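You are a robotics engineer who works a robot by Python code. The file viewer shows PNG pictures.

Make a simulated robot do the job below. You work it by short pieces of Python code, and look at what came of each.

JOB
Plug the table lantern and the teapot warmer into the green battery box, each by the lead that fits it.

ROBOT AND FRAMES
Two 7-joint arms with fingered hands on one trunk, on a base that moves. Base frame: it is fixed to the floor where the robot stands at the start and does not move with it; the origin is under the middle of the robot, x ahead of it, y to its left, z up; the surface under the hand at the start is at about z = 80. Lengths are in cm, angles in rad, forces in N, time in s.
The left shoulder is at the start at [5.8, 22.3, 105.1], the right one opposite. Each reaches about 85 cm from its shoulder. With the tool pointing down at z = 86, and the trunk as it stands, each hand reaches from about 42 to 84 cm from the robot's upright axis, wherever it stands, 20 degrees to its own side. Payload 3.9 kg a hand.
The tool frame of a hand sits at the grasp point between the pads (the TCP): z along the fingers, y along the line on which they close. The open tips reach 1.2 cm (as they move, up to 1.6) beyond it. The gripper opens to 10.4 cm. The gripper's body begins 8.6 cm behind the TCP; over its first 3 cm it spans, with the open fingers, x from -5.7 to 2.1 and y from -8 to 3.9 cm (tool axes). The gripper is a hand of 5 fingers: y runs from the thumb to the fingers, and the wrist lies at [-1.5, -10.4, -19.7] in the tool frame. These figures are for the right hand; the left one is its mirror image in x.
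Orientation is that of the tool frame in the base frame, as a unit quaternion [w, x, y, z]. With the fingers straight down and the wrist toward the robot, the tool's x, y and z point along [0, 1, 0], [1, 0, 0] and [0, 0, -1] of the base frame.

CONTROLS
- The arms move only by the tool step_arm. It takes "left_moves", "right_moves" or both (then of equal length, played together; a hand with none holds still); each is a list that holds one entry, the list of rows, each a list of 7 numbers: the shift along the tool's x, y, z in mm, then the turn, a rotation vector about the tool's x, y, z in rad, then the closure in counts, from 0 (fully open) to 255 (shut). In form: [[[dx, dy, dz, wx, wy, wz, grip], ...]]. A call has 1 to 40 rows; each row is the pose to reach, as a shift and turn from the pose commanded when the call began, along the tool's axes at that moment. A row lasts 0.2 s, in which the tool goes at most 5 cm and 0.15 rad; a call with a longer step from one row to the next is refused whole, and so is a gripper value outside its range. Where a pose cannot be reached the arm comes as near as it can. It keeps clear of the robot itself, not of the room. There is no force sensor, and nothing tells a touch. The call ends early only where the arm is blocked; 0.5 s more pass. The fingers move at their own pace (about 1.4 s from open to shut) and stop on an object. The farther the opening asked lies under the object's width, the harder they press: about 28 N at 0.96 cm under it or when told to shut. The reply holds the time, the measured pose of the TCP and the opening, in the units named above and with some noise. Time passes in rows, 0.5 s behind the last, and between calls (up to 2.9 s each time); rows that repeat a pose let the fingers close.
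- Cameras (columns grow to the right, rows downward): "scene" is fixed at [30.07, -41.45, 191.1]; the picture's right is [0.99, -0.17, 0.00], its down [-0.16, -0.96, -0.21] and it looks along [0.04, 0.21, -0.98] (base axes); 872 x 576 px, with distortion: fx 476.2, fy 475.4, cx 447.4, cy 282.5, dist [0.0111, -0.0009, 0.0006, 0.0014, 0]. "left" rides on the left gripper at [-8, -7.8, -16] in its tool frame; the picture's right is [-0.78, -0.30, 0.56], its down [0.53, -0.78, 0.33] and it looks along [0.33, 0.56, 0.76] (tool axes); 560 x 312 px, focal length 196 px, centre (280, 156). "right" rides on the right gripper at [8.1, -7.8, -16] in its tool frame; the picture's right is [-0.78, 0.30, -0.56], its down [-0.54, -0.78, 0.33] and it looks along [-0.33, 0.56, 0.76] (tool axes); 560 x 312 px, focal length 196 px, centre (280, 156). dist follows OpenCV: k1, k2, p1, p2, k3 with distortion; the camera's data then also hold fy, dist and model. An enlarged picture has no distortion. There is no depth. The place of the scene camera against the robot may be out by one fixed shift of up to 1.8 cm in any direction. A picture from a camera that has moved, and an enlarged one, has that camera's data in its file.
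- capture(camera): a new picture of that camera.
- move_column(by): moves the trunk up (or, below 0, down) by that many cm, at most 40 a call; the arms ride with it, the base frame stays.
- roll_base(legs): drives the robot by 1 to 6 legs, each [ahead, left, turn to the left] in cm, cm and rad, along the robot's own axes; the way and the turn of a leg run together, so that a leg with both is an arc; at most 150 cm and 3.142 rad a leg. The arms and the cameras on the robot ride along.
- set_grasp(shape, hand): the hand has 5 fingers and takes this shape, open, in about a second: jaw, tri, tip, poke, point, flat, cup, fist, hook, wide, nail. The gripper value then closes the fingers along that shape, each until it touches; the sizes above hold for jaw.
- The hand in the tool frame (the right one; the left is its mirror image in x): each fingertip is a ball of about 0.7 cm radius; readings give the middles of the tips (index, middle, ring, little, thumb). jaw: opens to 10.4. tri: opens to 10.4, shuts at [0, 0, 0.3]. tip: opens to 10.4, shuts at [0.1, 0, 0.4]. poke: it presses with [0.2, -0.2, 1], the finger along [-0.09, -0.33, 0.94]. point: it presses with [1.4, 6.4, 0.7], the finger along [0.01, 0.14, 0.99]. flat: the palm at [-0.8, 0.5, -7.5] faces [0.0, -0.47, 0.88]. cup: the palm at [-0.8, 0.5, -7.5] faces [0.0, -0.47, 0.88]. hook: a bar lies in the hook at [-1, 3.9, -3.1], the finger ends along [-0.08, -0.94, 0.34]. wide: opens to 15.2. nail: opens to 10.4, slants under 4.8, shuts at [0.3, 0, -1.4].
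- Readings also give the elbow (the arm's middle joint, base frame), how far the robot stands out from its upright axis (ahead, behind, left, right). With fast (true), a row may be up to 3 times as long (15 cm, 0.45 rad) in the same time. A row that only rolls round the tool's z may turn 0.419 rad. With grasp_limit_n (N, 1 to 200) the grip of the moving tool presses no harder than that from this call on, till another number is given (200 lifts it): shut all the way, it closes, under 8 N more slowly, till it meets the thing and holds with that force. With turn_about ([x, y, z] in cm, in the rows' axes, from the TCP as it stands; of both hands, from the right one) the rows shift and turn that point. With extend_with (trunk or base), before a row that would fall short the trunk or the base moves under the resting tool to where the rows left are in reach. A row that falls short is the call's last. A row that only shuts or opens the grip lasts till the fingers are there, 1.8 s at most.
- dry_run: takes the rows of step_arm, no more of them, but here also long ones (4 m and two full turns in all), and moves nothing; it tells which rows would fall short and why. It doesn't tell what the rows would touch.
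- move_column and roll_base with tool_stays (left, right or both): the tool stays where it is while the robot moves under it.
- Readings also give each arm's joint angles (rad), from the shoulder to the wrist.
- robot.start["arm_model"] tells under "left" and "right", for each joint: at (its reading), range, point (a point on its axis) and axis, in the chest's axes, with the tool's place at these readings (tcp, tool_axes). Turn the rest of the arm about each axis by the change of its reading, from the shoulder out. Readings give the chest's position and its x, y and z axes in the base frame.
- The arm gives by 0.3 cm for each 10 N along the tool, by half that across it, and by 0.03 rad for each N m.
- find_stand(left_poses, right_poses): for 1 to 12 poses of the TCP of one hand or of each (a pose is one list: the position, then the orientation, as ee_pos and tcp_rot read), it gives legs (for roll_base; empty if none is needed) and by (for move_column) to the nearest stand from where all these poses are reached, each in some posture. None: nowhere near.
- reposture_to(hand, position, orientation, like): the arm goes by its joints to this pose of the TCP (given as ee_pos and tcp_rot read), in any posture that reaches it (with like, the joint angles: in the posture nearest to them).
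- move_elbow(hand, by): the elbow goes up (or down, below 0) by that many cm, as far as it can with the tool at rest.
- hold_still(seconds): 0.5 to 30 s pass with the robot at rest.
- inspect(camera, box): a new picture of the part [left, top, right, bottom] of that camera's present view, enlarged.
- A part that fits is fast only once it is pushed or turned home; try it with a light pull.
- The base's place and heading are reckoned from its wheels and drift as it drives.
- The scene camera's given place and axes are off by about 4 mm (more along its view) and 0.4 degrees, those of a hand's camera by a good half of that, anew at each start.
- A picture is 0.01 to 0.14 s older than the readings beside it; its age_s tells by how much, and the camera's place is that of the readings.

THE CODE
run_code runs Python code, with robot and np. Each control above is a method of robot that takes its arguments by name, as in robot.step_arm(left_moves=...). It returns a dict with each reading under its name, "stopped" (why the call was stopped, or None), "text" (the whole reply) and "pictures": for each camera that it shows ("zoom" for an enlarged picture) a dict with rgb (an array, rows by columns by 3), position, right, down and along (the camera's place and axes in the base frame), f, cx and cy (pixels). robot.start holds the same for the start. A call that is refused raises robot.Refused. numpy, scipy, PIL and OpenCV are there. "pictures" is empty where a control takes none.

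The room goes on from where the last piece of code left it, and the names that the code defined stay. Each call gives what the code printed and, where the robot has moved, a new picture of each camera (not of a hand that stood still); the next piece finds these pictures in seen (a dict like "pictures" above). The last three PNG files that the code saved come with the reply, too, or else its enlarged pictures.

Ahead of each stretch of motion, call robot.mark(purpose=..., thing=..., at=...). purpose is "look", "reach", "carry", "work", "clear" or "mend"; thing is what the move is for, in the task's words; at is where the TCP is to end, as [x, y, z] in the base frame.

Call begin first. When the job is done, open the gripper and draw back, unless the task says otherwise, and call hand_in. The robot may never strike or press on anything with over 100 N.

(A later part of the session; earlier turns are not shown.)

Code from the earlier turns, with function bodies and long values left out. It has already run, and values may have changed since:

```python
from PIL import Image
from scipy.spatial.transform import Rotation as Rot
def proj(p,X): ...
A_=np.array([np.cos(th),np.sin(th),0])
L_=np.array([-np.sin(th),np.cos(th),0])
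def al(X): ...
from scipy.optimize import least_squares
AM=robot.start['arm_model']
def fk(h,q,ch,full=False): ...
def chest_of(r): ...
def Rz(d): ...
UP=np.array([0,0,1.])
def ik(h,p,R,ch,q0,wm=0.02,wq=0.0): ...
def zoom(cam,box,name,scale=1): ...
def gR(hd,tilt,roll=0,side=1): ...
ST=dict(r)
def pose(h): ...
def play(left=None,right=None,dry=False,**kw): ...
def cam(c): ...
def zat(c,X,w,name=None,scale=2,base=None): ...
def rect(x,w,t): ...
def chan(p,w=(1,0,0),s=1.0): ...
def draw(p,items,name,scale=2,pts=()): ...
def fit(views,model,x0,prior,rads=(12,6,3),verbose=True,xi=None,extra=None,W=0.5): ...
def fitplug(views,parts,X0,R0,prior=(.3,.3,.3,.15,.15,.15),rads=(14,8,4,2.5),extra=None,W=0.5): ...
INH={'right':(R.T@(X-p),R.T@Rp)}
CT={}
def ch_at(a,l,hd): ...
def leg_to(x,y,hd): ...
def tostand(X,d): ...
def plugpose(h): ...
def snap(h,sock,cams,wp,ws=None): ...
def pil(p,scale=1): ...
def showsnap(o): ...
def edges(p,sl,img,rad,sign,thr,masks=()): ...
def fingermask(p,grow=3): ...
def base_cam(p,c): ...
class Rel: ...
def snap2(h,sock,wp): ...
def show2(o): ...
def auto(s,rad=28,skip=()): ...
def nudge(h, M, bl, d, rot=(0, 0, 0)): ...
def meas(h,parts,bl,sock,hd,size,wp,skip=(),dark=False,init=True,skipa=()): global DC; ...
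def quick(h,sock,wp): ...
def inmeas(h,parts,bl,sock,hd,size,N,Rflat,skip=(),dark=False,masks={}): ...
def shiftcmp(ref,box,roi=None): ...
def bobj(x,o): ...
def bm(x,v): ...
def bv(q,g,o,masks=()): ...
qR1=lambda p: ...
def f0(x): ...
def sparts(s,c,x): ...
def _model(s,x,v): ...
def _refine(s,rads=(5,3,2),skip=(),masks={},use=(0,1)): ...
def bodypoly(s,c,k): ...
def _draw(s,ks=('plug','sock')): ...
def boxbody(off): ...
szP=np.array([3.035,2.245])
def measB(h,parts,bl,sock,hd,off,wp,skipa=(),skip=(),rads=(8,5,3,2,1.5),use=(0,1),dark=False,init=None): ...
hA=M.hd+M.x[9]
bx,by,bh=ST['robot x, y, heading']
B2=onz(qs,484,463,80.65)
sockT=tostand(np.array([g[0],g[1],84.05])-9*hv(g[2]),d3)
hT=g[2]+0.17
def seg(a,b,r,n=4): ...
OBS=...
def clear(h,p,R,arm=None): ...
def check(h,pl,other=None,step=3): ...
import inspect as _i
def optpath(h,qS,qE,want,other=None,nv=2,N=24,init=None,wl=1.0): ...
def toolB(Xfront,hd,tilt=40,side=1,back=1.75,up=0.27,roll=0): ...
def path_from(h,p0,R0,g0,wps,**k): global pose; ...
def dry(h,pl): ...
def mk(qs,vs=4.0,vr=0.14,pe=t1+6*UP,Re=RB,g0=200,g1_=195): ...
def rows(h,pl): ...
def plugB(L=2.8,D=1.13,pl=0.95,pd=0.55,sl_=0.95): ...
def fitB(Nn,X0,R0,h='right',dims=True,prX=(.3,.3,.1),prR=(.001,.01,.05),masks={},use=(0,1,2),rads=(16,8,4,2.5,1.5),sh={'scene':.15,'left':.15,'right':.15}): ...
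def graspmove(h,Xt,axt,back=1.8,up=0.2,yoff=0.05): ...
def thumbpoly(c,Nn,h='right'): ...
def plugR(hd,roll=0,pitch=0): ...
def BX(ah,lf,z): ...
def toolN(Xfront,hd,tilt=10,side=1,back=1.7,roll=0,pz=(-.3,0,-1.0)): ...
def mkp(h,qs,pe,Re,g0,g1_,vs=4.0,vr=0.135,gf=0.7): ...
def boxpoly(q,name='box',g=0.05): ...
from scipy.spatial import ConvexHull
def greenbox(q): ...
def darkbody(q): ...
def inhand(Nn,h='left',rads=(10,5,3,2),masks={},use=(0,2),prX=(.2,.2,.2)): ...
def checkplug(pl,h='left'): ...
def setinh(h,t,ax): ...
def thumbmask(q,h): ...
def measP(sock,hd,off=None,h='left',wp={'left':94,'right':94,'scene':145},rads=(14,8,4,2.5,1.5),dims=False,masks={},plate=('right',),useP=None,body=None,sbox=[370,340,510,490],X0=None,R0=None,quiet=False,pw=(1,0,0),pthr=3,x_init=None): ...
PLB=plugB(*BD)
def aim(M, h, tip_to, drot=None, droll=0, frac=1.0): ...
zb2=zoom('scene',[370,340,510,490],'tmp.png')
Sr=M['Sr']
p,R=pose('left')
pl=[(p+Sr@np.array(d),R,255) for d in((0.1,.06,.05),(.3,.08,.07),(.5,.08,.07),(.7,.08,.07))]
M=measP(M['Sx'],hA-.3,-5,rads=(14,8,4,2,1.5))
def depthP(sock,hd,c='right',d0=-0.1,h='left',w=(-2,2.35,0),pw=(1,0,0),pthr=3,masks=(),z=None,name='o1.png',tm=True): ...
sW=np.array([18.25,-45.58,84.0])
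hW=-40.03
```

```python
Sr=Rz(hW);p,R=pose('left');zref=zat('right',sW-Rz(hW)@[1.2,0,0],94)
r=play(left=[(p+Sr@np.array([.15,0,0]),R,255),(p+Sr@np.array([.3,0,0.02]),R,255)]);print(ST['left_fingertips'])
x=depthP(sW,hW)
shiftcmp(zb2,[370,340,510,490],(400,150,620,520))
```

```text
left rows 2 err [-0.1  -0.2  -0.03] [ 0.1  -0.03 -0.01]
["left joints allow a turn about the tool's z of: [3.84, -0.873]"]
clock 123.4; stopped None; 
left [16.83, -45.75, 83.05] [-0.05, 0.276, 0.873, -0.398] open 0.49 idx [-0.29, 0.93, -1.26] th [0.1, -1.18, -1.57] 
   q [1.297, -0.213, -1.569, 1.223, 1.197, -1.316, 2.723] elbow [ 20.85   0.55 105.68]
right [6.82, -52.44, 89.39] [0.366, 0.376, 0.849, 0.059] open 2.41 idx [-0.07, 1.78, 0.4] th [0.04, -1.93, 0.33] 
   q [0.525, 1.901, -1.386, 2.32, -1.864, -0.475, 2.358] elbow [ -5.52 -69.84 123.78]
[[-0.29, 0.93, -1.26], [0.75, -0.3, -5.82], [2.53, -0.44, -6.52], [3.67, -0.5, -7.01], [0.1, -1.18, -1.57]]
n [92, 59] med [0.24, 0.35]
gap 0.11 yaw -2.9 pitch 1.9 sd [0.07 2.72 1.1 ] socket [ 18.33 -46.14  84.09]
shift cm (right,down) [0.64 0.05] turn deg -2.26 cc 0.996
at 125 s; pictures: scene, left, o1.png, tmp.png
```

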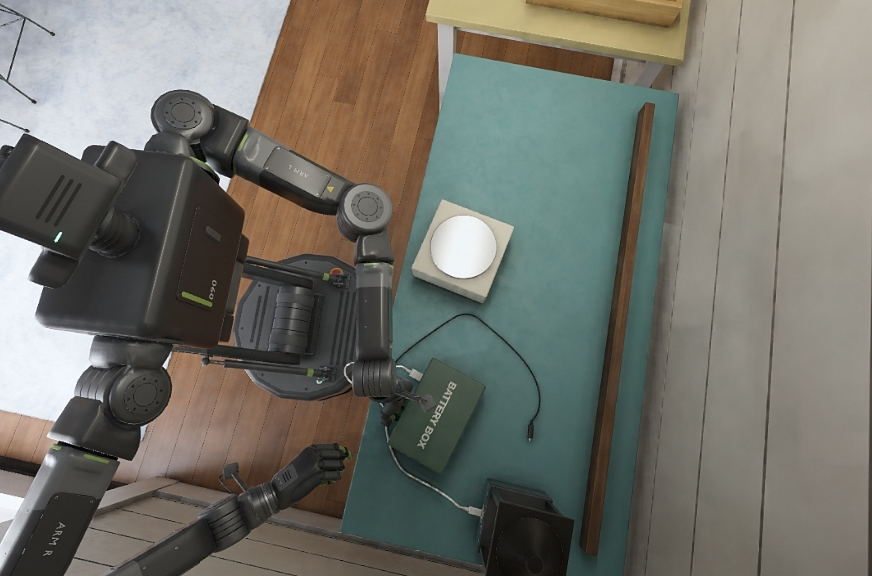

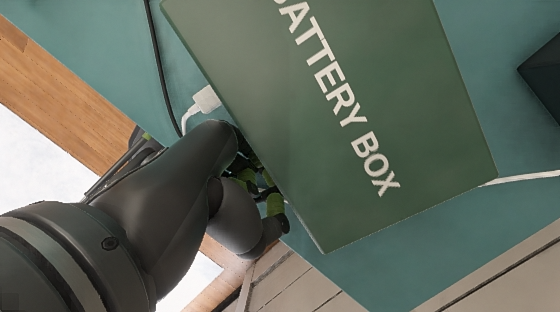

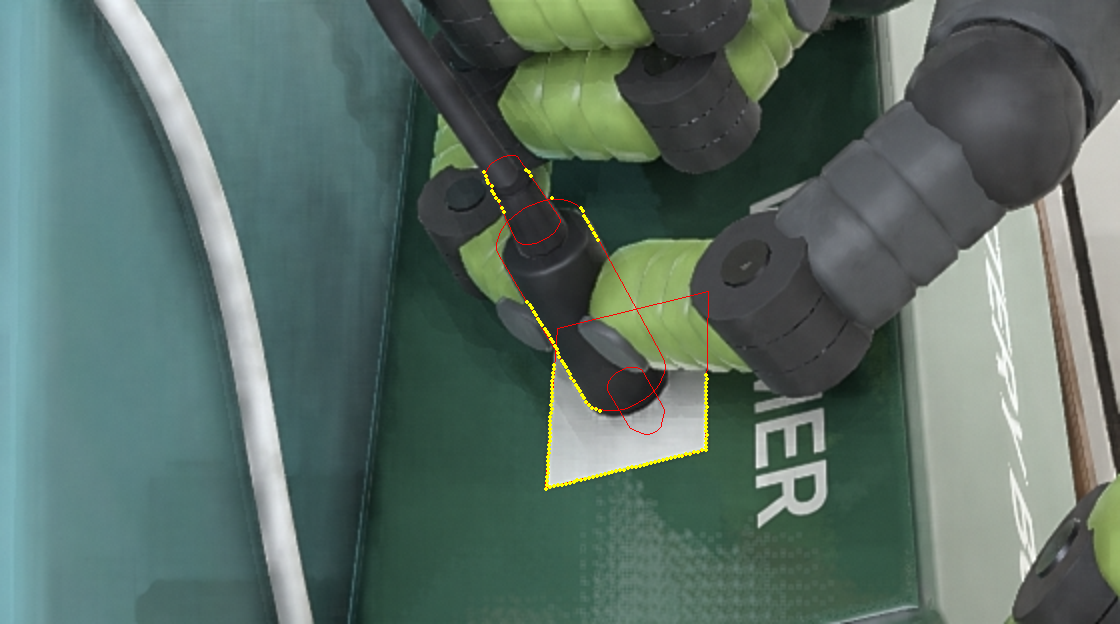

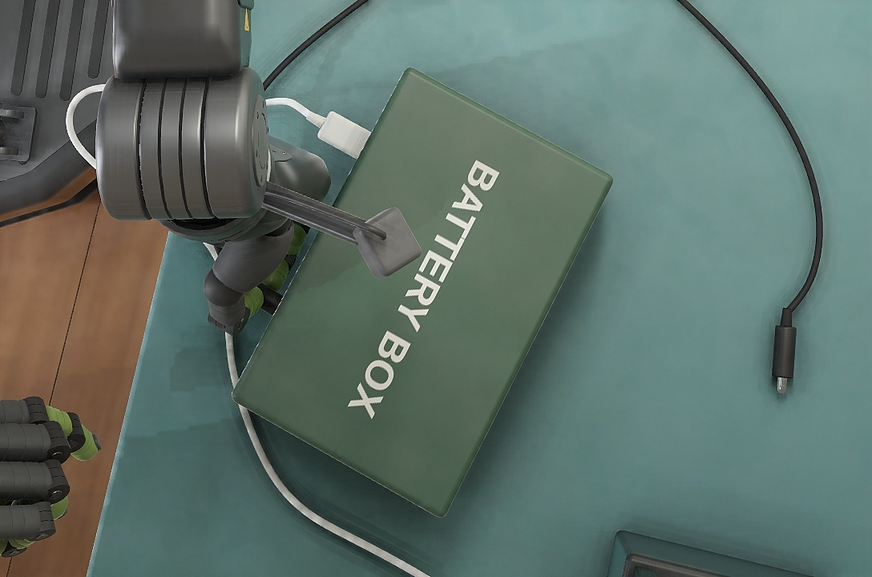

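```python
hW=-37.8;sW=np.array([18.75,-46.15,84.05]);zb3=zoom('scene',[370,340,510,490],'tmp.png')
x=depthP(sW,hW,d0=0,name='o2.png')
Sr=Rz(hW);p,R=pose('left')
robot.mark(purpose='work',thing='black plug in the battery box, light pull',at=[float(v) for v in p-0.85*Sr[:,0]])
r=play(left=[(p+Sr@np.array([d,0,0]),R,255) for d in(-.25,-.55,-.85)]);print(ST['left_fingertips'])
x=depthP(sW,hW,d0=0)
shiftcmp(zb3,[370,340,510,490],(420,150,620,520))
```

```text
n [100, 75] med [0.01, 0.28]
gap 0.04 yaw -2.9 pitch 1.8 sd [0.03 1.44 0.65] socket [ 18.7  -46.42  83.96]
left rows 3 err [ 0.49 -0.21  0.08] [0. 0. 0.]
["left joints allow a turn about the tool's z of: [4.014, -0.873]"]
clock 129.5; stopped None; 
left [16.65, -45.44, 83.13] [-0.05, 0.276, 0.873, -0.398] open 0.46 idx [-0.58, 0.9, -1.33] th [-0.09, -1.17, -1.51] 
   q [1.295, -0.199, -1.569, 1.26, 1.189, -1.321, 2.745] elbow [ 20.84   0.94 105.69]
right [7.1, -52.67, 89.36] [0.366, 0.376, 0.849, 0.059] open 2.41 idx [-0.07, 1.78, 0.4] th [0.04, -1.93, 0.33] 
   q [0.525, 1.901, -1.386, 2.321, -1.861, -0.473, 2.354] elbow [ -5.52 -69.84 123.78]
[[-0.58, 0.9, -1.33], [0.75, -0.3, -5.82], [2.45, -0.38, -6.62], [3.67, -0.5, -7.01], [-0.09, -1.17, -1.51]]
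n [103, 83] med [0.17, 0.37]
gap 0.11 yaw -3.5 pitch 5.3 sd [0.04 1.57 0.82] socket [ 18.75 -46.43  84.05]
shift cm (right,down) [-0.01  0.01] turn deg 0.02 cc 0.999
at 130 s; pictures: scene, left, o2.png, o1.png, tmp.png
```

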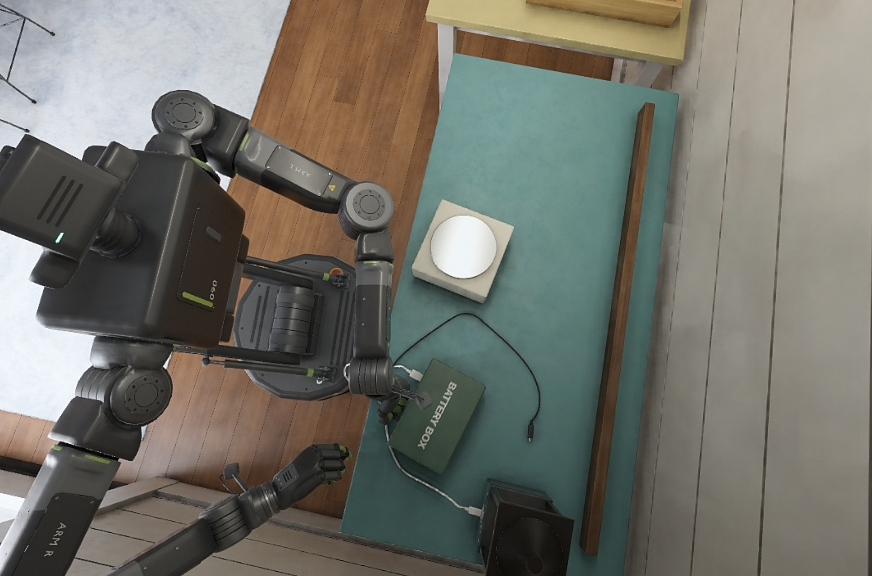

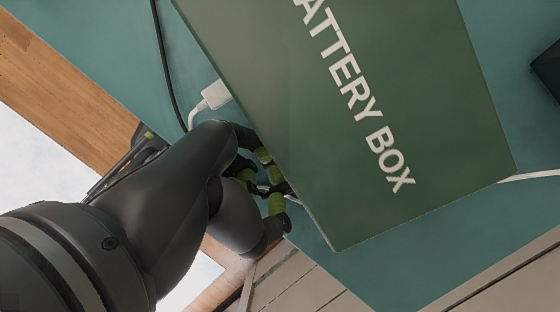

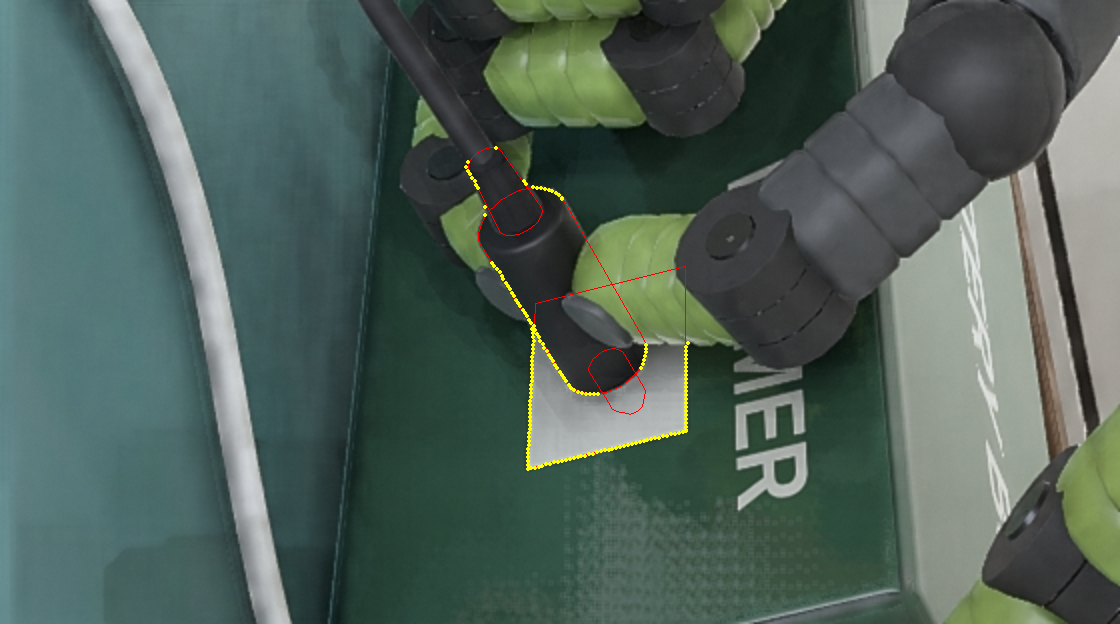

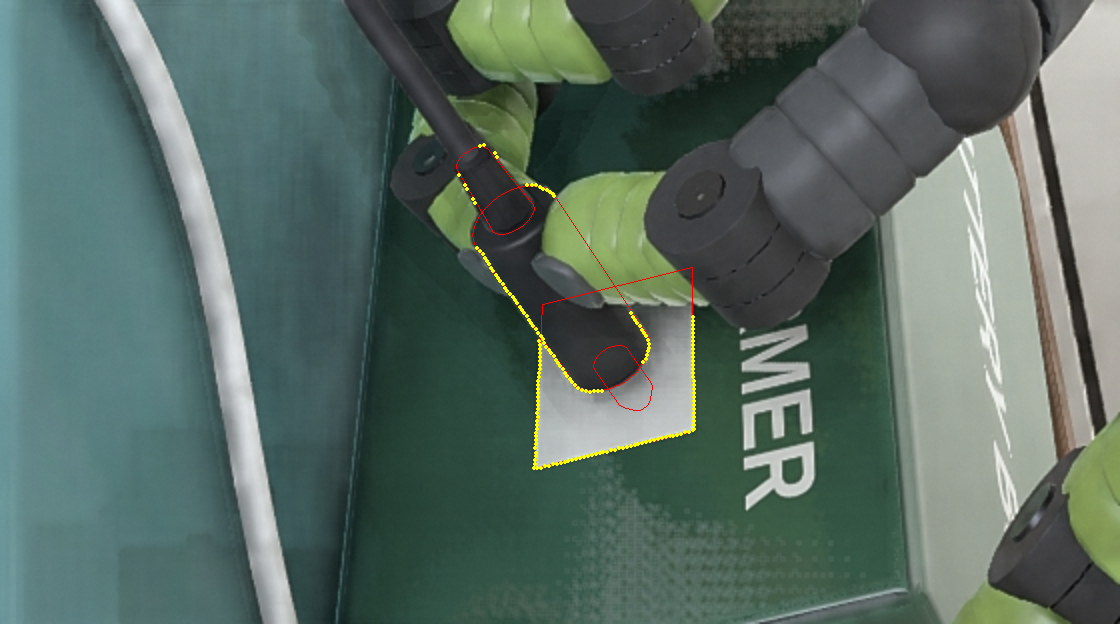

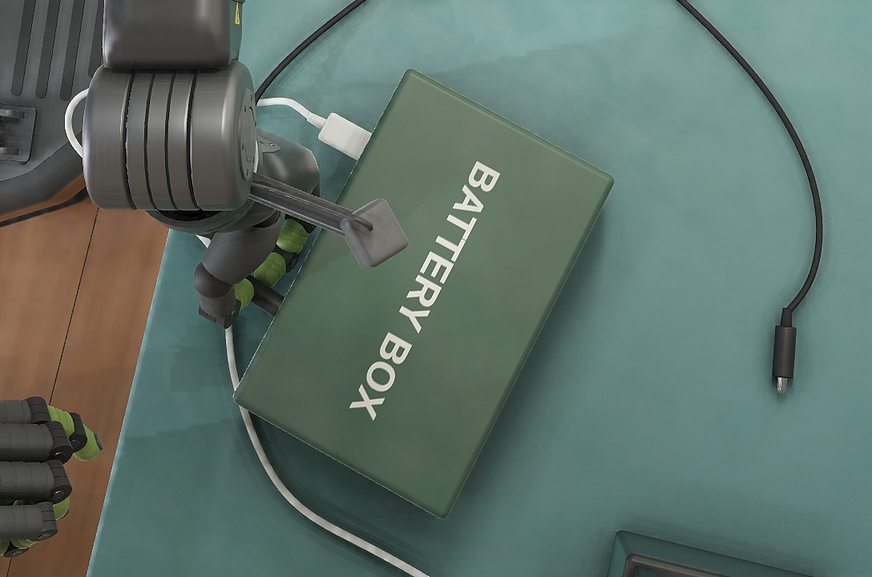

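```python
sW=np.array([18.72,-46.42,84.02]);p,R=pose('left')
r=play(left=[(p+Sr@np.array(d),R,255) for d in((.25,-.04,.08),(.5,-.08,.16))]);print(ST['left_fingertips'])
x=depthP(sW,hW,d0=-.05)
shiftcmp(zb3,[370,340,510,490],(420,150,620,520))
```

```text
left rows 2 err [-0.28  0.29  0.03] [0. 0. 0.]
["left joints allow a turn about the tool's z of: [3.84, -1.047]"]
clock 130.6; stopped None; 
left [16.72, -45.52, 83.32] [-0.05, 0.276, 0.873, -0.398] open 0.46 idx [-0.28, 0.89, -1.38] th [0.11, -1.11, -1.55] 
   q [1.295, -0.206, -1.566, 1.246, 1.194, -1.325, 2.735] elbow [ 20.8    1.05 105.55]
right [6.98, -52.44, 89.47] [0.365, 0.375, 0.85, 0.059] open 2.41 idx [-0.07, 1.78, 0.4] th [0.04, -1.93, 0.33] 
   q [0.525, 1.901, -1.386, 2.321, -1.862, -0.475, 2.356] elbow [ -5.39 -69.65 123.84]
[[-0.28, 0.89, -1.38], [0.82, -0.16, -5.9], [2.45, -0.38, -6.62], [3.67, -0.5, -7.01], [0.11, -1.11, -1.55]]
n [107, 86] med [0.23, 0.24]
gap 0.09 yaw -2.7 pitch -1.0 sd [0.04 1.85 0.8 ] socket [ 18.71 -46.5   83.91]
shift cm (right,down) [-0.01  0.01] turn deg 0.02 cc 0.999
at 131 s; pictures: scene, left, o1.png, tmp.png
```

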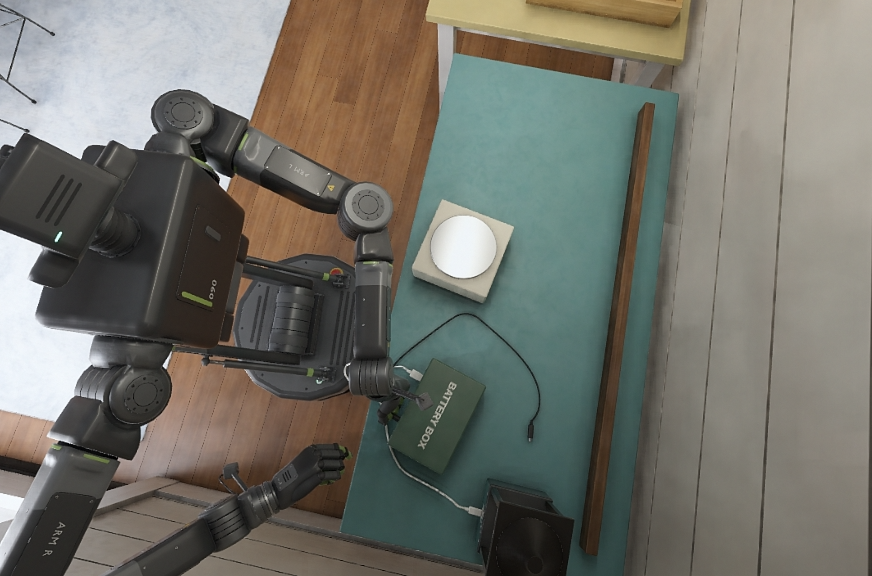

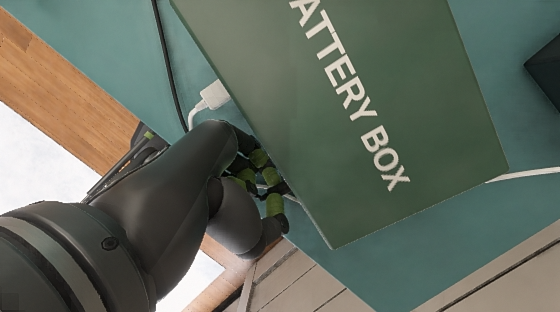

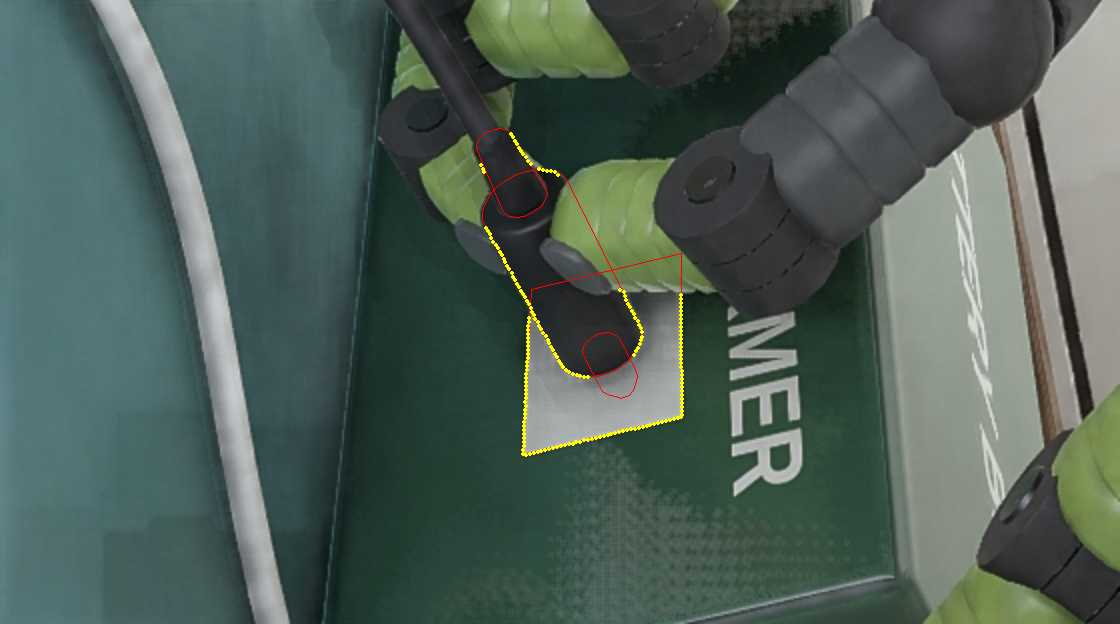

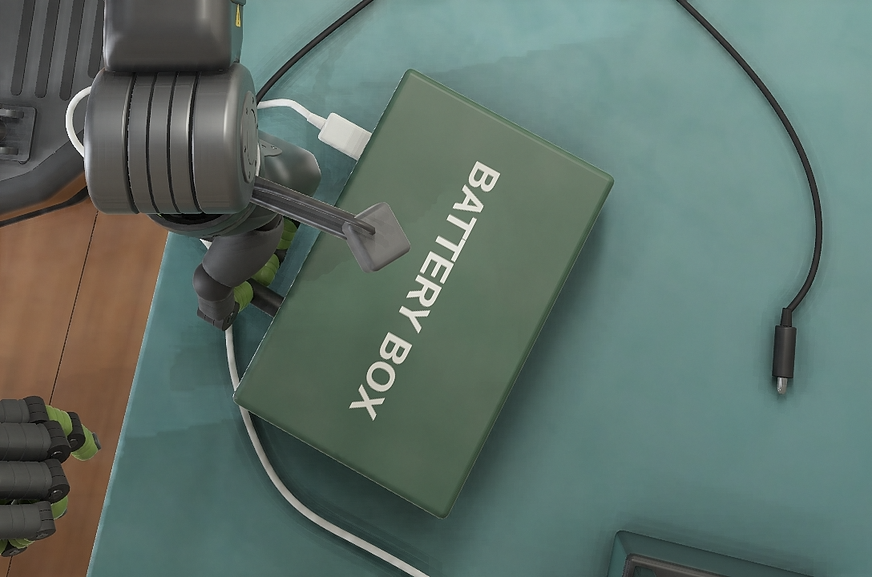

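```python
p,R=pose('left');z0=zat('right',sW-Rz(hW)@[1.2,0,0],94)
robot.mark(purpose='work',thing='black plug in the battery box, press home',at=[float(v) for v in p+0.3*Sr[:,0]])
r=play(left=[(p+Sr@np.array(d),R,255) for d in((.15,-.02,0),(.3,-.04,-.02))]);print(ST['left_fingertips'])
z1=zat('right',sW-Rz(hW)@[1.2,0,0],94)
x=depthP(sW,hW,d0=-.05,z=z1)
shiftcmp(zb3,[370,340,510,490],(420,150,620,520))
```

```text
left rows 2 err [-0.06  0.18 -0.05] [ 0.03  0.1  -0.05]
["left joints allow a turn about the tool's z of: [3.84, -0.873]"]
clock 131.3; stopped None; 
left [16.87, -45.56, 83.25] [-0.051, 0.276, 0.873, -0.398] open 0.45 idx [-0.28, 0.89, -1.38] th [0.11, -1.11, -1.55] 
   q [1.295, -0.211, -1.566, 1.232, 1.194, -1.323, 2.726] elbow [ 20.97   0.73 105.55]
right [6.82, -52.44, 89.34] [0.365, 0.375, 0.85, 0.059] open 2.41 idx [-0.07, 1.78, 0.4] th [0.04, -1.93, 0.33] 
   q [0.525, 1.901, -1.386, 2.32, -1.864, -0.475, 2.358] elbow [ -5.39 -69.65 123.84]
[[-0.28, 0.89, -1.38], [0.82, -0.16, -5.9], [2.45, -0.38, -6.62], [3.67, -0.5, -7.01], [0.11, -1.11, -1.55]]
n [100, 85] med [0.25, 0.25]
gap 0.07 yaw -3.1 pitch 0.0 sd [0.04 1.92 0.85] socket [ 18.75 -46.33  83.99]
shift cm (right,down) [-0.01  0.01] turn deg 0.02 cc 0.999
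at 131 s; pictures: scene, o1.png, tmp.png
```

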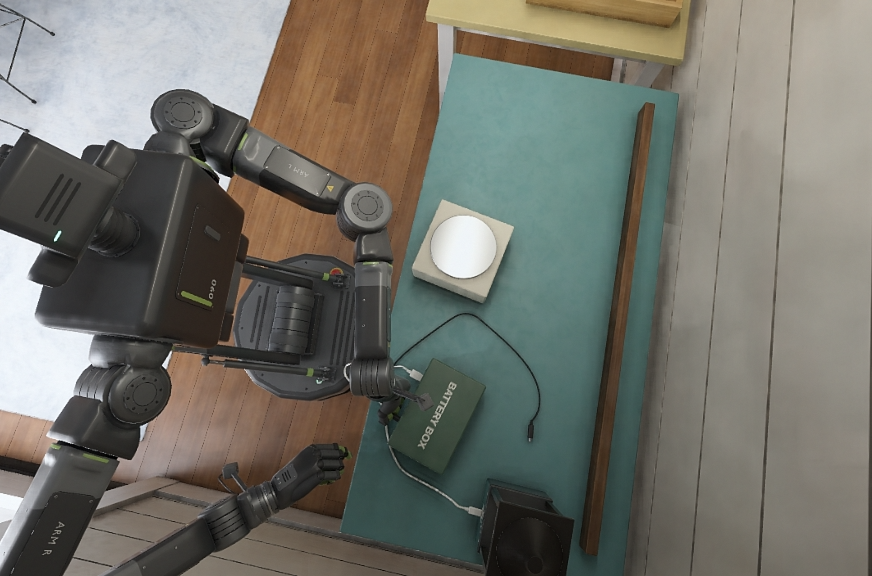

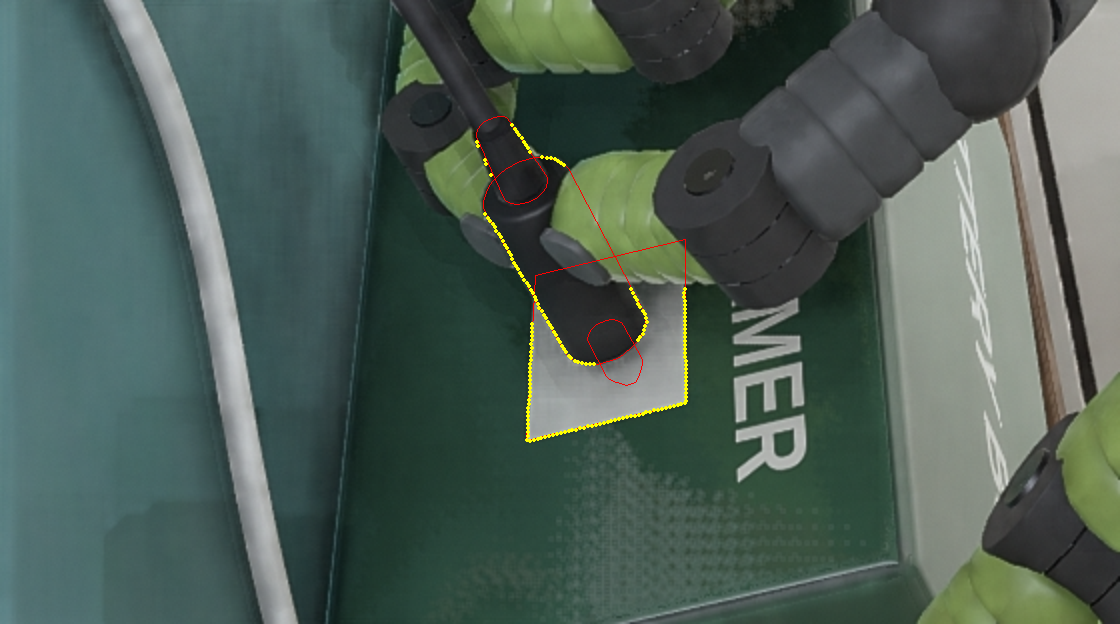

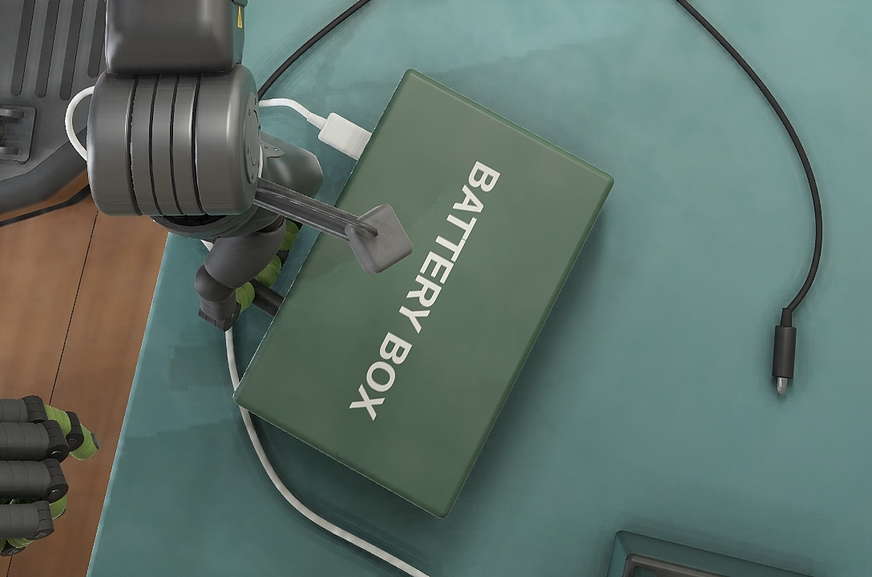

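```python
z=zat('scene',B2,145,'s.png');q=base_cam(z,'scene')
zf=zoom('scene',[330,170,660,480],'s2.png')
X2=np.array([45.45,-54.9,80.68]);h2=-101
def fitS(X0,hd,prX=(.6,.6,.02),rads=(20,10,5,3,2)):
    z=zat('scene',X0,145);q=base_cam(z,'scene');V=[dict(p=q,img=chan(q,(-1,1,0),.8),sign=-1,thr=1.5,use=[0,1,2],step=3,masks=[])]
    X,R=fitplug(V,PLB,X0,Rz(hd),prior=list(prX)+[.001,.001,.2],rads=rads);draw(q,[(PLB,X,R)],'o1.png',1);return X,np.degrees(np.arctan2(R[1,0],R[0,0]))
X2,h2=fitS(X2,h2);print(X2,h2,al(X2))
OBS['box']=(np.r_[(sW+Rz(hW)@[6.5,5,0])[:2],84.1],Rz(hW),OBS['box'][2]);OBS['wplug']=(sW+Rz(hW)@[-2,10,0],Rz(hW),OBS['wplug'][2])
qL=np.array(ST['left_joint angles'])
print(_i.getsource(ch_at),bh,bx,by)
def toolN(Xfront,hd,tilt=10,side=1,back=1.7,roll=0,pz=(-.29,-.04,-1.4)):
    R=gR(hd,tilt,roll,side);return Xfront-Rz(hd)@[back,0,0]-R@np.array(pz),R
for a_ in(-8,-4,0,3):
  for l_ in(-20,-16):
    for hd_ in(-16,-30,-42):
        c_=ch_at(a_,l_,hd_);o=[]
        q1,e1_,P,m1=ik('left',*toolN(X2,h2,12),c_,[1.2,-.1,-1.5,.8,.8,-.9,1.2])
        rs=[ik('left',*toolN(sockT-Rz(hT)@[2,0,0],hT,12,roll=rl),c_,[1.3,.8,-1.5,2,1.3,-1.4,2.3]) for rl in(40,60)]
        print((a_,l_,hd_),'pick',q1,round(e1_,1),round(m1,2),'| T',[(round(r_[1],1),round(r_[3],2),round(r_[0][3],2)) for r_ in rs])
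```

```text
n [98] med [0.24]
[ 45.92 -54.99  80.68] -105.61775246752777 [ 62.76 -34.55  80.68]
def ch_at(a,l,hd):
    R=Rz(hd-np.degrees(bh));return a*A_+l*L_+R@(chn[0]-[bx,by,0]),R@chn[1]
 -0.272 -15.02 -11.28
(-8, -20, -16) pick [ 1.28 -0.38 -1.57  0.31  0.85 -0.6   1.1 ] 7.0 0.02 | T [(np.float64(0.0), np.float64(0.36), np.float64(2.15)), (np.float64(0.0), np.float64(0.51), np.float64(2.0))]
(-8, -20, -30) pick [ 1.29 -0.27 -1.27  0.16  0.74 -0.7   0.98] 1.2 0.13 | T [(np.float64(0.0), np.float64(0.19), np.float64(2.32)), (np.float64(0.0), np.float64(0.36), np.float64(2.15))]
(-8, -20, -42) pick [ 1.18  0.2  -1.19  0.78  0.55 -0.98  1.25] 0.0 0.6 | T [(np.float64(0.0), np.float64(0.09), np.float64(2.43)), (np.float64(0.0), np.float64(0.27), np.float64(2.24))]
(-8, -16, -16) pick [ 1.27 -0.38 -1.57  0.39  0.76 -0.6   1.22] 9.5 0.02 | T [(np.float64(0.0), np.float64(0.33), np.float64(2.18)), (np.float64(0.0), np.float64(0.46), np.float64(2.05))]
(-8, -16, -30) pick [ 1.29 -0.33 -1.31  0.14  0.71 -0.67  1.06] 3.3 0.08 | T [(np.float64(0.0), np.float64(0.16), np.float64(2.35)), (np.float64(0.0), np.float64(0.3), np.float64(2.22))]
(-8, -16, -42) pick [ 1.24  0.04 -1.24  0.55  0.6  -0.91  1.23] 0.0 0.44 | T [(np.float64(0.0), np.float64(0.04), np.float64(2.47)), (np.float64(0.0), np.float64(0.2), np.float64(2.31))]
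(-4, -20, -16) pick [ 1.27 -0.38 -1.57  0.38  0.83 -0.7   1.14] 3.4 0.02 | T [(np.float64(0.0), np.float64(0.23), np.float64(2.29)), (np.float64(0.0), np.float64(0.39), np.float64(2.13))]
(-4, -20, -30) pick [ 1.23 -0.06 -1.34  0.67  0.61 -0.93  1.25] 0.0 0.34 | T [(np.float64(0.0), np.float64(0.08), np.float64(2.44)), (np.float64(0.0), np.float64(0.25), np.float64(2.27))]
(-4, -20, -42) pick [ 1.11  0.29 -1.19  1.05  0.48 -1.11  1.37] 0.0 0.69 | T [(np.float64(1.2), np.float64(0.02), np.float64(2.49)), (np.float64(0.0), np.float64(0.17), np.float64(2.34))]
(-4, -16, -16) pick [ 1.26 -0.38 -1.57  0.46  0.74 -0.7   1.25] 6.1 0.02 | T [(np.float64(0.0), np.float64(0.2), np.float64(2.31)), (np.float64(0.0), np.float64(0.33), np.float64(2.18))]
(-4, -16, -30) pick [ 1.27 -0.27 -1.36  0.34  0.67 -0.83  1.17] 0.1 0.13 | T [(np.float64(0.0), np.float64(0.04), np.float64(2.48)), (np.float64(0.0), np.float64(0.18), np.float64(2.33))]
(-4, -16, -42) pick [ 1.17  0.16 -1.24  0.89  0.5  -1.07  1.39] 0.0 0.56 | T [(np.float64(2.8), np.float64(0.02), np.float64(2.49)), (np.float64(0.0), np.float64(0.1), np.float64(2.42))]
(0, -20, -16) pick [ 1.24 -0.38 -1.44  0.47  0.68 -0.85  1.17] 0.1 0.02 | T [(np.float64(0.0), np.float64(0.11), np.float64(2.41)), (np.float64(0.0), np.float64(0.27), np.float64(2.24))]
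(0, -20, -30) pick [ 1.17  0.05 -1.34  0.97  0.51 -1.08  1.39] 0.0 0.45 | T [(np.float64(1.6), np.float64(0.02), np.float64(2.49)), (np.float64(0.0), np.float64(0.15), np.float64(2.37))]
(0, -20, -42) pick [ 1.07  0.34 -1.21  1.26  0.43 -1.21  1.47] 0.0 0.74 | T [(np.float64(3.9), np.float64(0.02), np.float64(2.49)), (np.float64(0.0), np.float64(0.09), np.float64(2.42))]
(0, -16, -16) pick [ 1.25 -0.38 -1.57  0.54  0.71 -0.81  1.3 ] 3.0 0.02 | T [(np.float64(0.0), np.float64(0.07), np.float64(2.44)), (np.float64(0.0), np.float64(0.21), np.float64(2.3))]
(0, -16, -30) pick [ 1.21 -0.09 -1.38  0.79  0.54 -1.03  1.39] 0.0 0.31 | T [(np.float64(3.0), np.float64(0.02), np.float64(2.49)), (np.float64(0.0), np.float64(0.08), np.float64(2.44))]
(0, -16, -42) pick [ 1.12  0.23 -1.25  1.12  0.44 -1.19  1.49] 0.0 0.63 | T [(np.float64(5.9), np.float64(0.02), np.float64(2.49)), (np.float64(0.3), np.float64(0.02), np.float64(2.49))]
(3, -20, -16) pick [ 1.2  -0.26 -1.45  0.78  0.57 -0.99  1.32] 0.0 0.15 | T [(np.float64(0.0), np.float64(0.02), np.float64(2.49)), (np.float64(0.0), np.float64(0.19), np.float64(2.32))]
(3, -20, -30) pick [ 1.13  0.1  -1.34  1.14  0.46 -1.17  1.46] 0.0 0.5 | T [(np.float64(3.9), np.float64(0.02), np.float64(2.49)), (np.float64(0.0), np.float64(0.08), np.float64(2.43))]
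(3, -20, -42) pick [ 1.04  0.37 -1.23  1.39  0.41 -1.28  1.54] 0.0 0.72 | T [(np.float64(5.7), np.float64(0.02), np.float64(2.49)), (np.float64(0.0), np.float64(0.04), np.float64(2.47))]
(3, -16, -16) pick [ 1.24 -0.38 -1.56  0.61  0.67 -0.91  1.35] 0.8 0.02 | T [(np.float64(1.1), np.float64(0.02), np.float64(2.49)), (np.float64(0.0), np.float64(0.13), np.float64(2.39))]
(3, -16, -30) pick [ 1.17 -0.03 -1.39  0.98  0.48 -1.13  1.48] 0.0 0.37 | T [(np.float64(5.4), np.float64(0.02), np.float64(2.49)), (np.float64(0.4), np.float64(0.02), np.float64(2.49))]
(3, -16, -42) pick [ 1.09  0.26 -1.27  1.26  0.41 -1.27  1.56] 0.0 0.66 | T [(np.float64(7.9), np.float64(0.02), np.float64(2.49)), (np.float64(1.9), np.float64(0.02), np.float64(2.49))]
at 131 s; pictures: s2.png, tmp.png, o1.png
```

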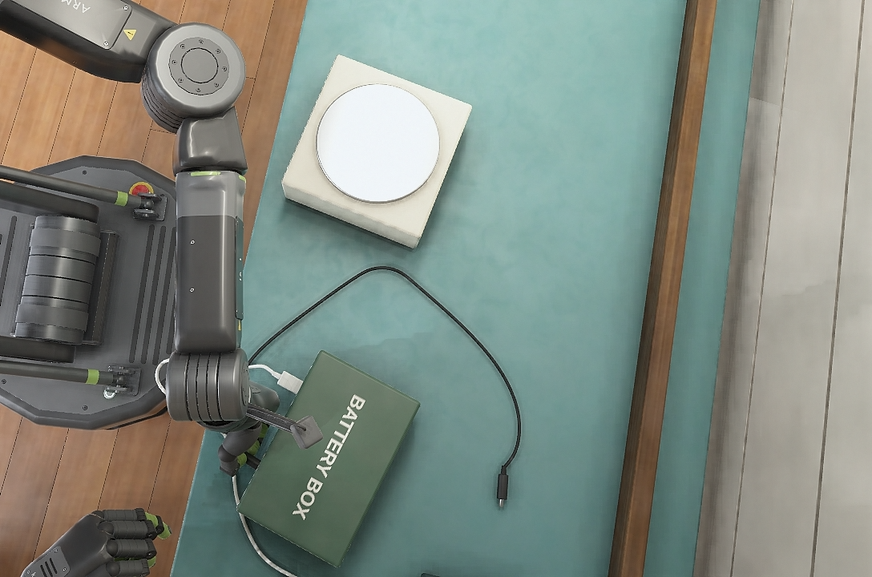

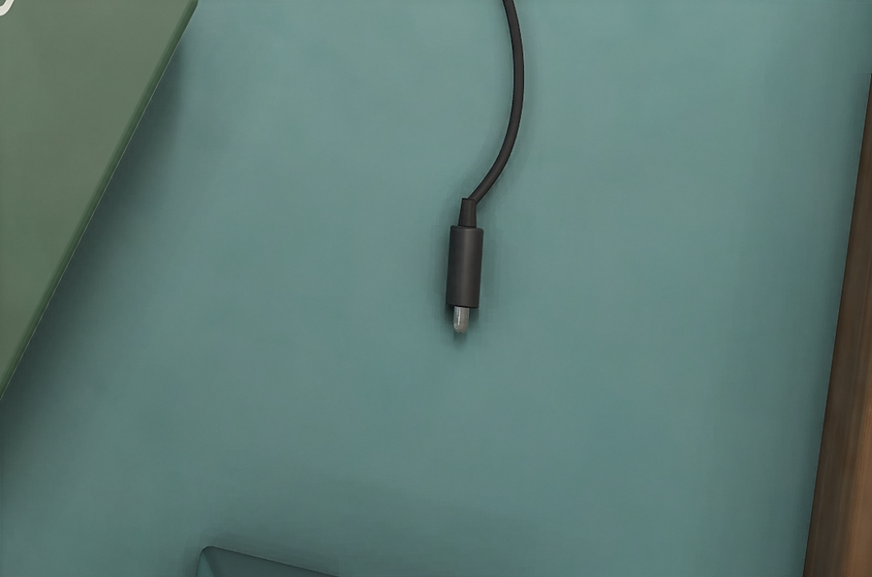

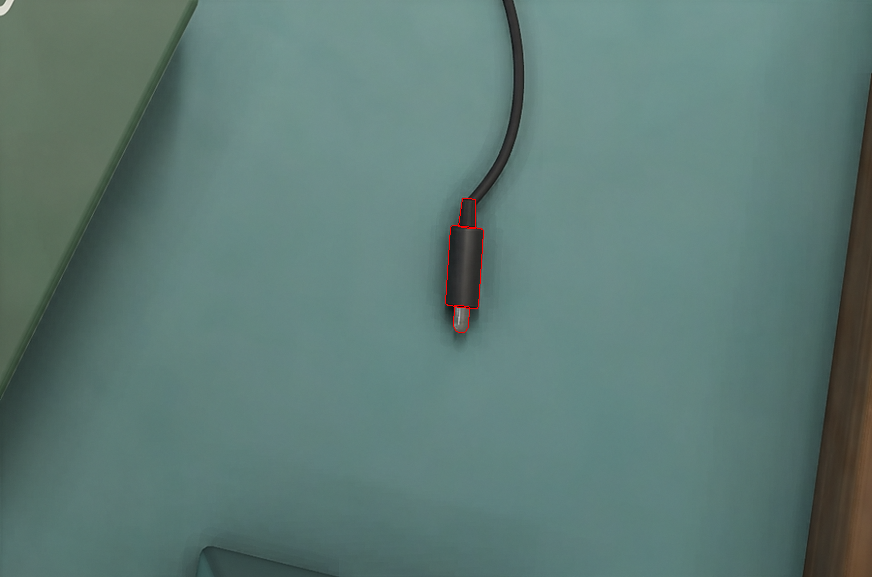

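```python
pr_=cam('right');Image.fromarray(pr_['rgb']).resize((1120,624),Image.BICUBIC).save('r0.png')
print(proj(pr_,sockT),al(pr_['position']),al(pr_['along']))
zr=zat('right',sockT,94,'r.png')
```

```text
[228.63 -17.53] [  6.86 -50.56  93.41] [ 0.91  0.39 -0.15]
at 131 s; pictures: r0.png, r.png
```

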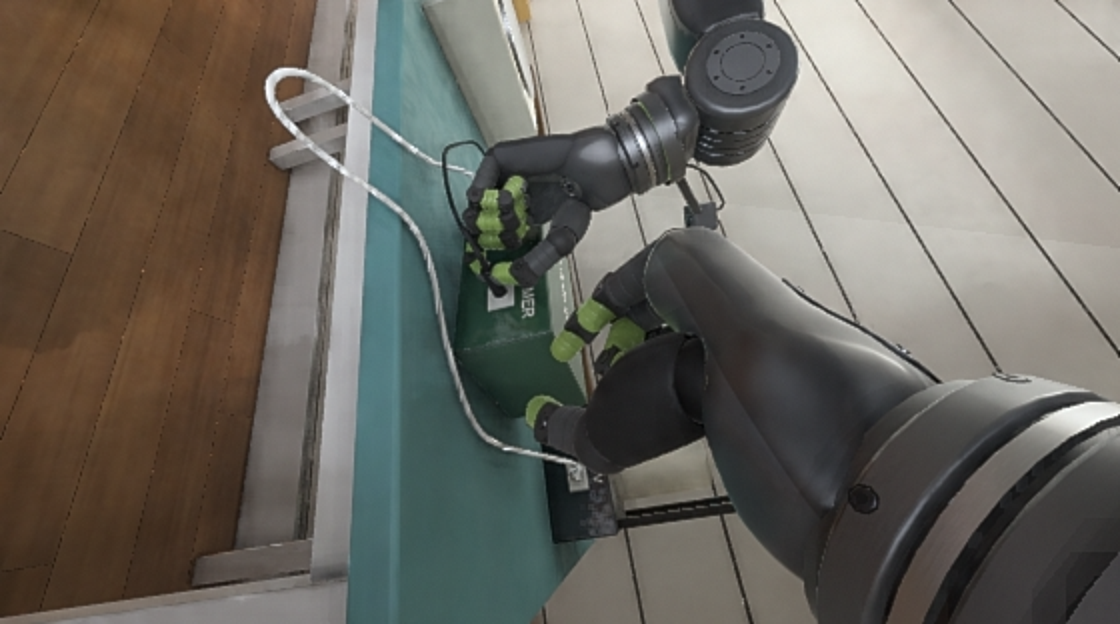

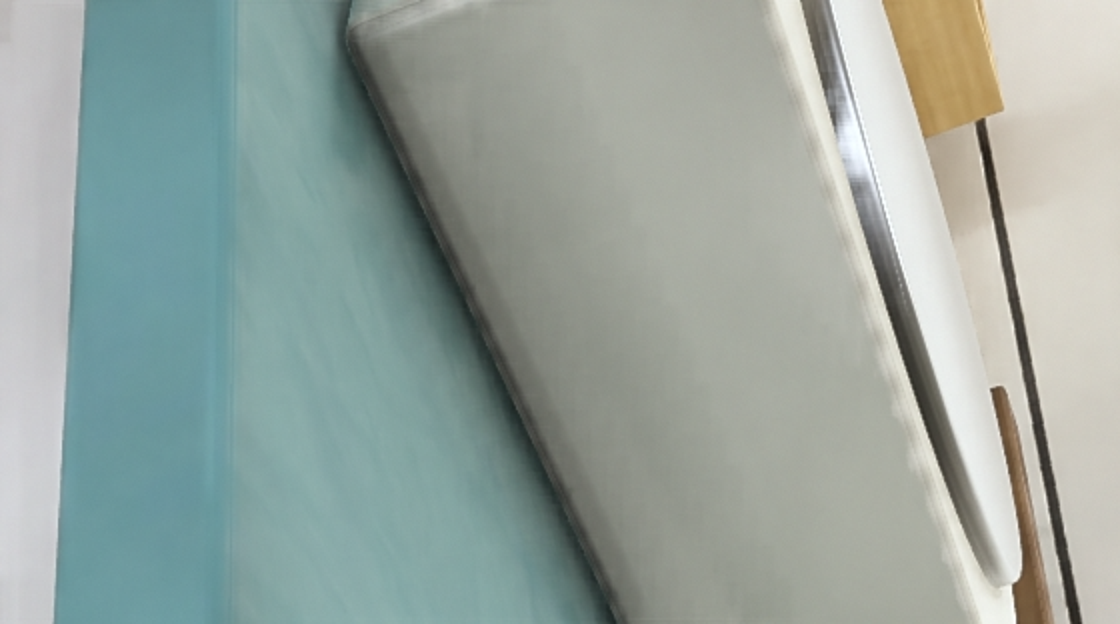

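```python
qR=np.array(ST['right_joint angles'])
def obsopt(c_,hd_,a_,l_,az_max=70,dmax=45,q0=qR,w=1.0):
    base=a_*A_+l_*L_;Rb=Rz(hd_)
    def parts(q):
        p,R,P,Ax=fk('right',q,c_,True);c=p+R@CT['right'][0];dd=sockT-c;dc_=CT['right'][1].T@(R.T@dd);dA=Rz(-hT)@dd
        px=np.array([280,156])+196*dc_[:2]/max(dc_[2],1);az=np.degrees(np.arctan2(dA[1],dA[0]));el=np.degrees(np.arcsin(-dA[2]/np.linalg.norm(dA)))
        o,Ph,rad=clear('right',p,R,P);B=(Ph-base)@Rb;db=(np.linalg.norm(np.maximum(np.abs(B[:-2,:2]-[0,0])-[13,16],0),axis=1)-rad[:-2]).min()
        return p,R,c,px,az,el,np.linalg.norm(dd),o,db,Ph
    def f(q):
        p,R,c,px,az,el,d,o,db,Ph=parts(q);h=lambda v:max(0,v)
        return np.r_[(q-q0)*w,h(az-az_max)/2,h(d-dmax)/2,h(45-px[1])/8,h(px[0]-255)/8,h(90-px[0])/8,h(8-el)/2,h(el-25)/2,h(5-o['box']),h(6-o['table']),h(8-o['wplug']),h(8-o['wall']),h(4-db),h((Ph@L_).max()+22)/2]
    rg=AM['right']['rg'];s=least_squares(f,np.clip(q0,rg[:,0]+.13,rg[:,1]-.13),bounds=(rg[:,0]+.12,rg[:,1]-.12),max_nfev=80)
    p,R,c,px,az,el,d,o,db,Ph=parts(s.x);print((a_,l_,hd_),'cost %.2f'%s.cost,s.x,'tcp',al(p).round(),'cam',al(c).round(),'px',px.round(),'az %.0f el %.0f d %.0f body %.1f'%(az,el,d,db),{k:round(v,1) for k,v in o.items() if v<9});return s.x,p,R
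for S in((-7,-18,-40),(-9,-20,-42),(-10,-16,-15.6),(-16,-12,-20)):
    c_=ch_at(*S)
    for azm,dm_ in((74,60),(68,50)):
        obsopt(c_,S[2],S[0],S[1],azm,dm_)
```

```text
(-7, -18, -40) cost 0.30 [ 0.5   1.2  -1.19  2.23 -1.93 -0.37  2.53] tcp [ 25. -39.  91.] cam [  6. -42.  92.] px [89. 45.] az 72 el 8 d 54 body 4.0 {'wall': 7.9}
(-7, -18, -40) cost 1.11 [ 0.65  0.67 -1.4   2.05 -1.85 -0.44  2.27] tcp [ 29. -22.  93.] cam [ 11. -28.  89.] px [ 90. 134.] az 69 el 8 d 39 body 3.5 {'wplug': 8.0}
(-9, -20, -42) cost 0.43 [ 0.54  1.02 -1.19  2.22 -1.88 -0.31  2.35] tcp [ 25. -37.  93.] cam [  5. -40.  91.] px [90. 60.] az 71 el 8 d 53 body 4.0 {'wall': 7.9}
(-9, -20, -42) cost 0.85 [ 0.76  0.73 -1.43  2.19 -2.06 -0.36  2.19] tcp [ 24. -24.  99.] cam [  8. -32.  91.] px [ 90. 135.] az 69 el 9 d 44 body 3.8 {}
(-10, -16, -15.6) cost 0.01 [ 0.49  1.82 -1.39  2.39 -1.94 -0.49  2.37] tcp [ 23. -40.  90.] cam [  5. -47.  93.] px [229.  45.] az 74 el 9 d 59 body 13.7 {'wall': 8.0}
(-10, -16, -15.6) cost 0.16 [ 0.49  1.44 -1.42  2.38 -1.87 -0.52  2.31] tcp [ 21. -27.  89.] cam [  4. -37.  91.] px [209. 123.] az 68 el 8 d 50 body 3.9 {'wall': 8.5}
(-16, -12, -20) cost 0.00 [ 0.54  1.83 -1.37  2.38 -1.87 -0.49  2.36] tcp [ 17. -40.  91.] cam [ -1. -44.  94.] px [216.  45.] az 67 el 10 d 60 body 14.0 {}
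(-16, -12, -20) cost 0.10 [ 0.65  1.5  -1.27  2.35 -1.84 -0.56  2.33] tcp [ 23. -29.  99.] cam [  5. -36.  95.] px [126. 108.] az 68 el 13 d 50 body 8.3 {}
at 131 s; pictures: none, as the robot has not moved
```

```python
S2=(-7,-18.5,-39);c2=ch_at(*S2);ch=chest_of(ST)
pR,RR=pose('right')
for d,yaw in(((-1,6,1.5),14),((-1,8,2),18),((0,9,2),20),((0,5,2),20)):
    p=pR+d[0]*A_+d[1]*L_+d[2]*UP;R=Rz(yaw)@RR;c=p+R@CT['right'][0];dd=sockT-c;dc_=CT['right'][1].T@(R.T@dd);dA=Rz(-hT)@dd
    print(d,yaw,al(p).round(),'cam',al(c).round(),'px',(np.array([280,156])+196*dc_[:2]/dc_[2]).round(),'dist %.0f az %.0f'%(np.linalg.norm(dd),np.degrees(np.arctan2(dA[1],dA[0]))))
    for c_,S in((ch,(-10,-16,-15.6)),(c2,S2)):
        q_,e,P,mg=ik('right',p,R,c_,qR,wq=.02);o,Ph,rad=clear('right',p,R,P);B=(Ph-S[0]*A_-S[1]*L_)@Rz(S[2]);db=(np.linalg.norm(np.maximum(np.abs(B[:-2,:2])-[13,16],0),axis=1)-rad[:-2]).min()
        print('   ',q_,round(e,1),round(mg,2),'body %.1f'%db,{k:round(v,1) for k,v in o.items() if v<9})
h2=-103.5
pg2,Rg2=toolN(X2,h2,10);print('pick',ik('left',pg2,Rg2,c2,[1.2,.1,-1.2,.8,.5,-.9,1.2])[0::3],ik('left',pg2+6*UP,Rg2,c2,[1.2,.1,-1.2,.8,.5,-.9,1.2])[0::3])
for rl in(45,55,65): print('T',rl,ik('left',*toolN(sockT-Rz(hT)@[2.5,0,0],hT,10,roll=rl),c2,[1.3,.8,-1.5,2,1.3,-1.4,2.3])[0::3])
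print(leg_to(*(S2[0]*A_+S2[1]*L_)[:2],S2[2]))
```

```text
(-1, 6, 1.5) 14 [ 24. -40.  91.] cam [  7. -49.  95.] px [246.  54.] dist 60 az 77
    [ 0.2   1.89 -1.    2.35 -2.12 -0.45  2.58] 0.0 0.16 body 15.4 {'wall': 8.9}
    [ 0.72  1.24 -1.08  2.25 -1.24  0.35  1.63] 0.1 0.26 body 10.8 {'wall': 6.2}
(-1, 8, 2) 18 [ 24. -38.  91.] cam [  8. -48.  95.] px [248.  70.] dist 59 az 77
    [ 0.07  1.89 -0.84  2.36 -2.16 -0.43  2.63] 0.0 0.16 body 14.5 {}
    [ 0.77  1.19 -1.11  2.25 -1.24  0.4   1.64] 0.1 0.26 body 10.5 {'wall': 6.4}
(0, 9, 2) 20 [ 25. -37.  91.] cam [  9. -48.  95.] px [249.  74.] dist 58 az 78
    [-0.08  1.88 -0.65  2.33 -2.18 -0.42  2.66] 0.1 0.18 body 15.1 {'box': 8.4}
    [ 0.81  1.13 -1.13  2.21 -1.24  0.44  1.64] 0.1 0.3 body 10.9 {'box': 8.4, 'wall': 6.7}
(0, 5, 2) 20 [ 25. -41.  91.] cam [  9. -52.  95.] px [249.  68.] dist 62 az 80
    [-0.12  2.   -0.73  2.25 -2.23 -0.63  2.73] 0.0 0.27 body 17.0 {'box': 9.0}
    [ 0.68  1.19 -0.96  2.15 -1.03  0.55  1.42] 0.1 0.37 body 14.2 {'box': 9.0, 'wall': 6.6}
pick (array([ 1.23,  0.05, -1.27,  0.64,  0.57, -0.98,  1.27]), np.float64(0.4471717020478928)) (array([ 1.32,  0.12, -1.3 ,  0.79,  0.65, -1.11,  1.29]), np.float64(0.5166387239517036))
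T 45 (array([ 0.82,  1.78, -1.41,  2.41,  1.15, -0.86,  2.57]), np.float64(0.10254634373469074))
T 55 (array([ 0.57,  1.84, -1.26,  2.32,  1.43, -0.59,  2.31]), np.float64(0.1894832273499718))
T 65 (array([ 0.54,  1.85, -1.29,  2.22,  1.9 , -0.47,  1.84]), np.float64(0.2894313811481739))
[3.207980515208664, -2.2467697584857524, -0.40867840827778845]
at 131 s; pictures: none, as the robot has not moved
```

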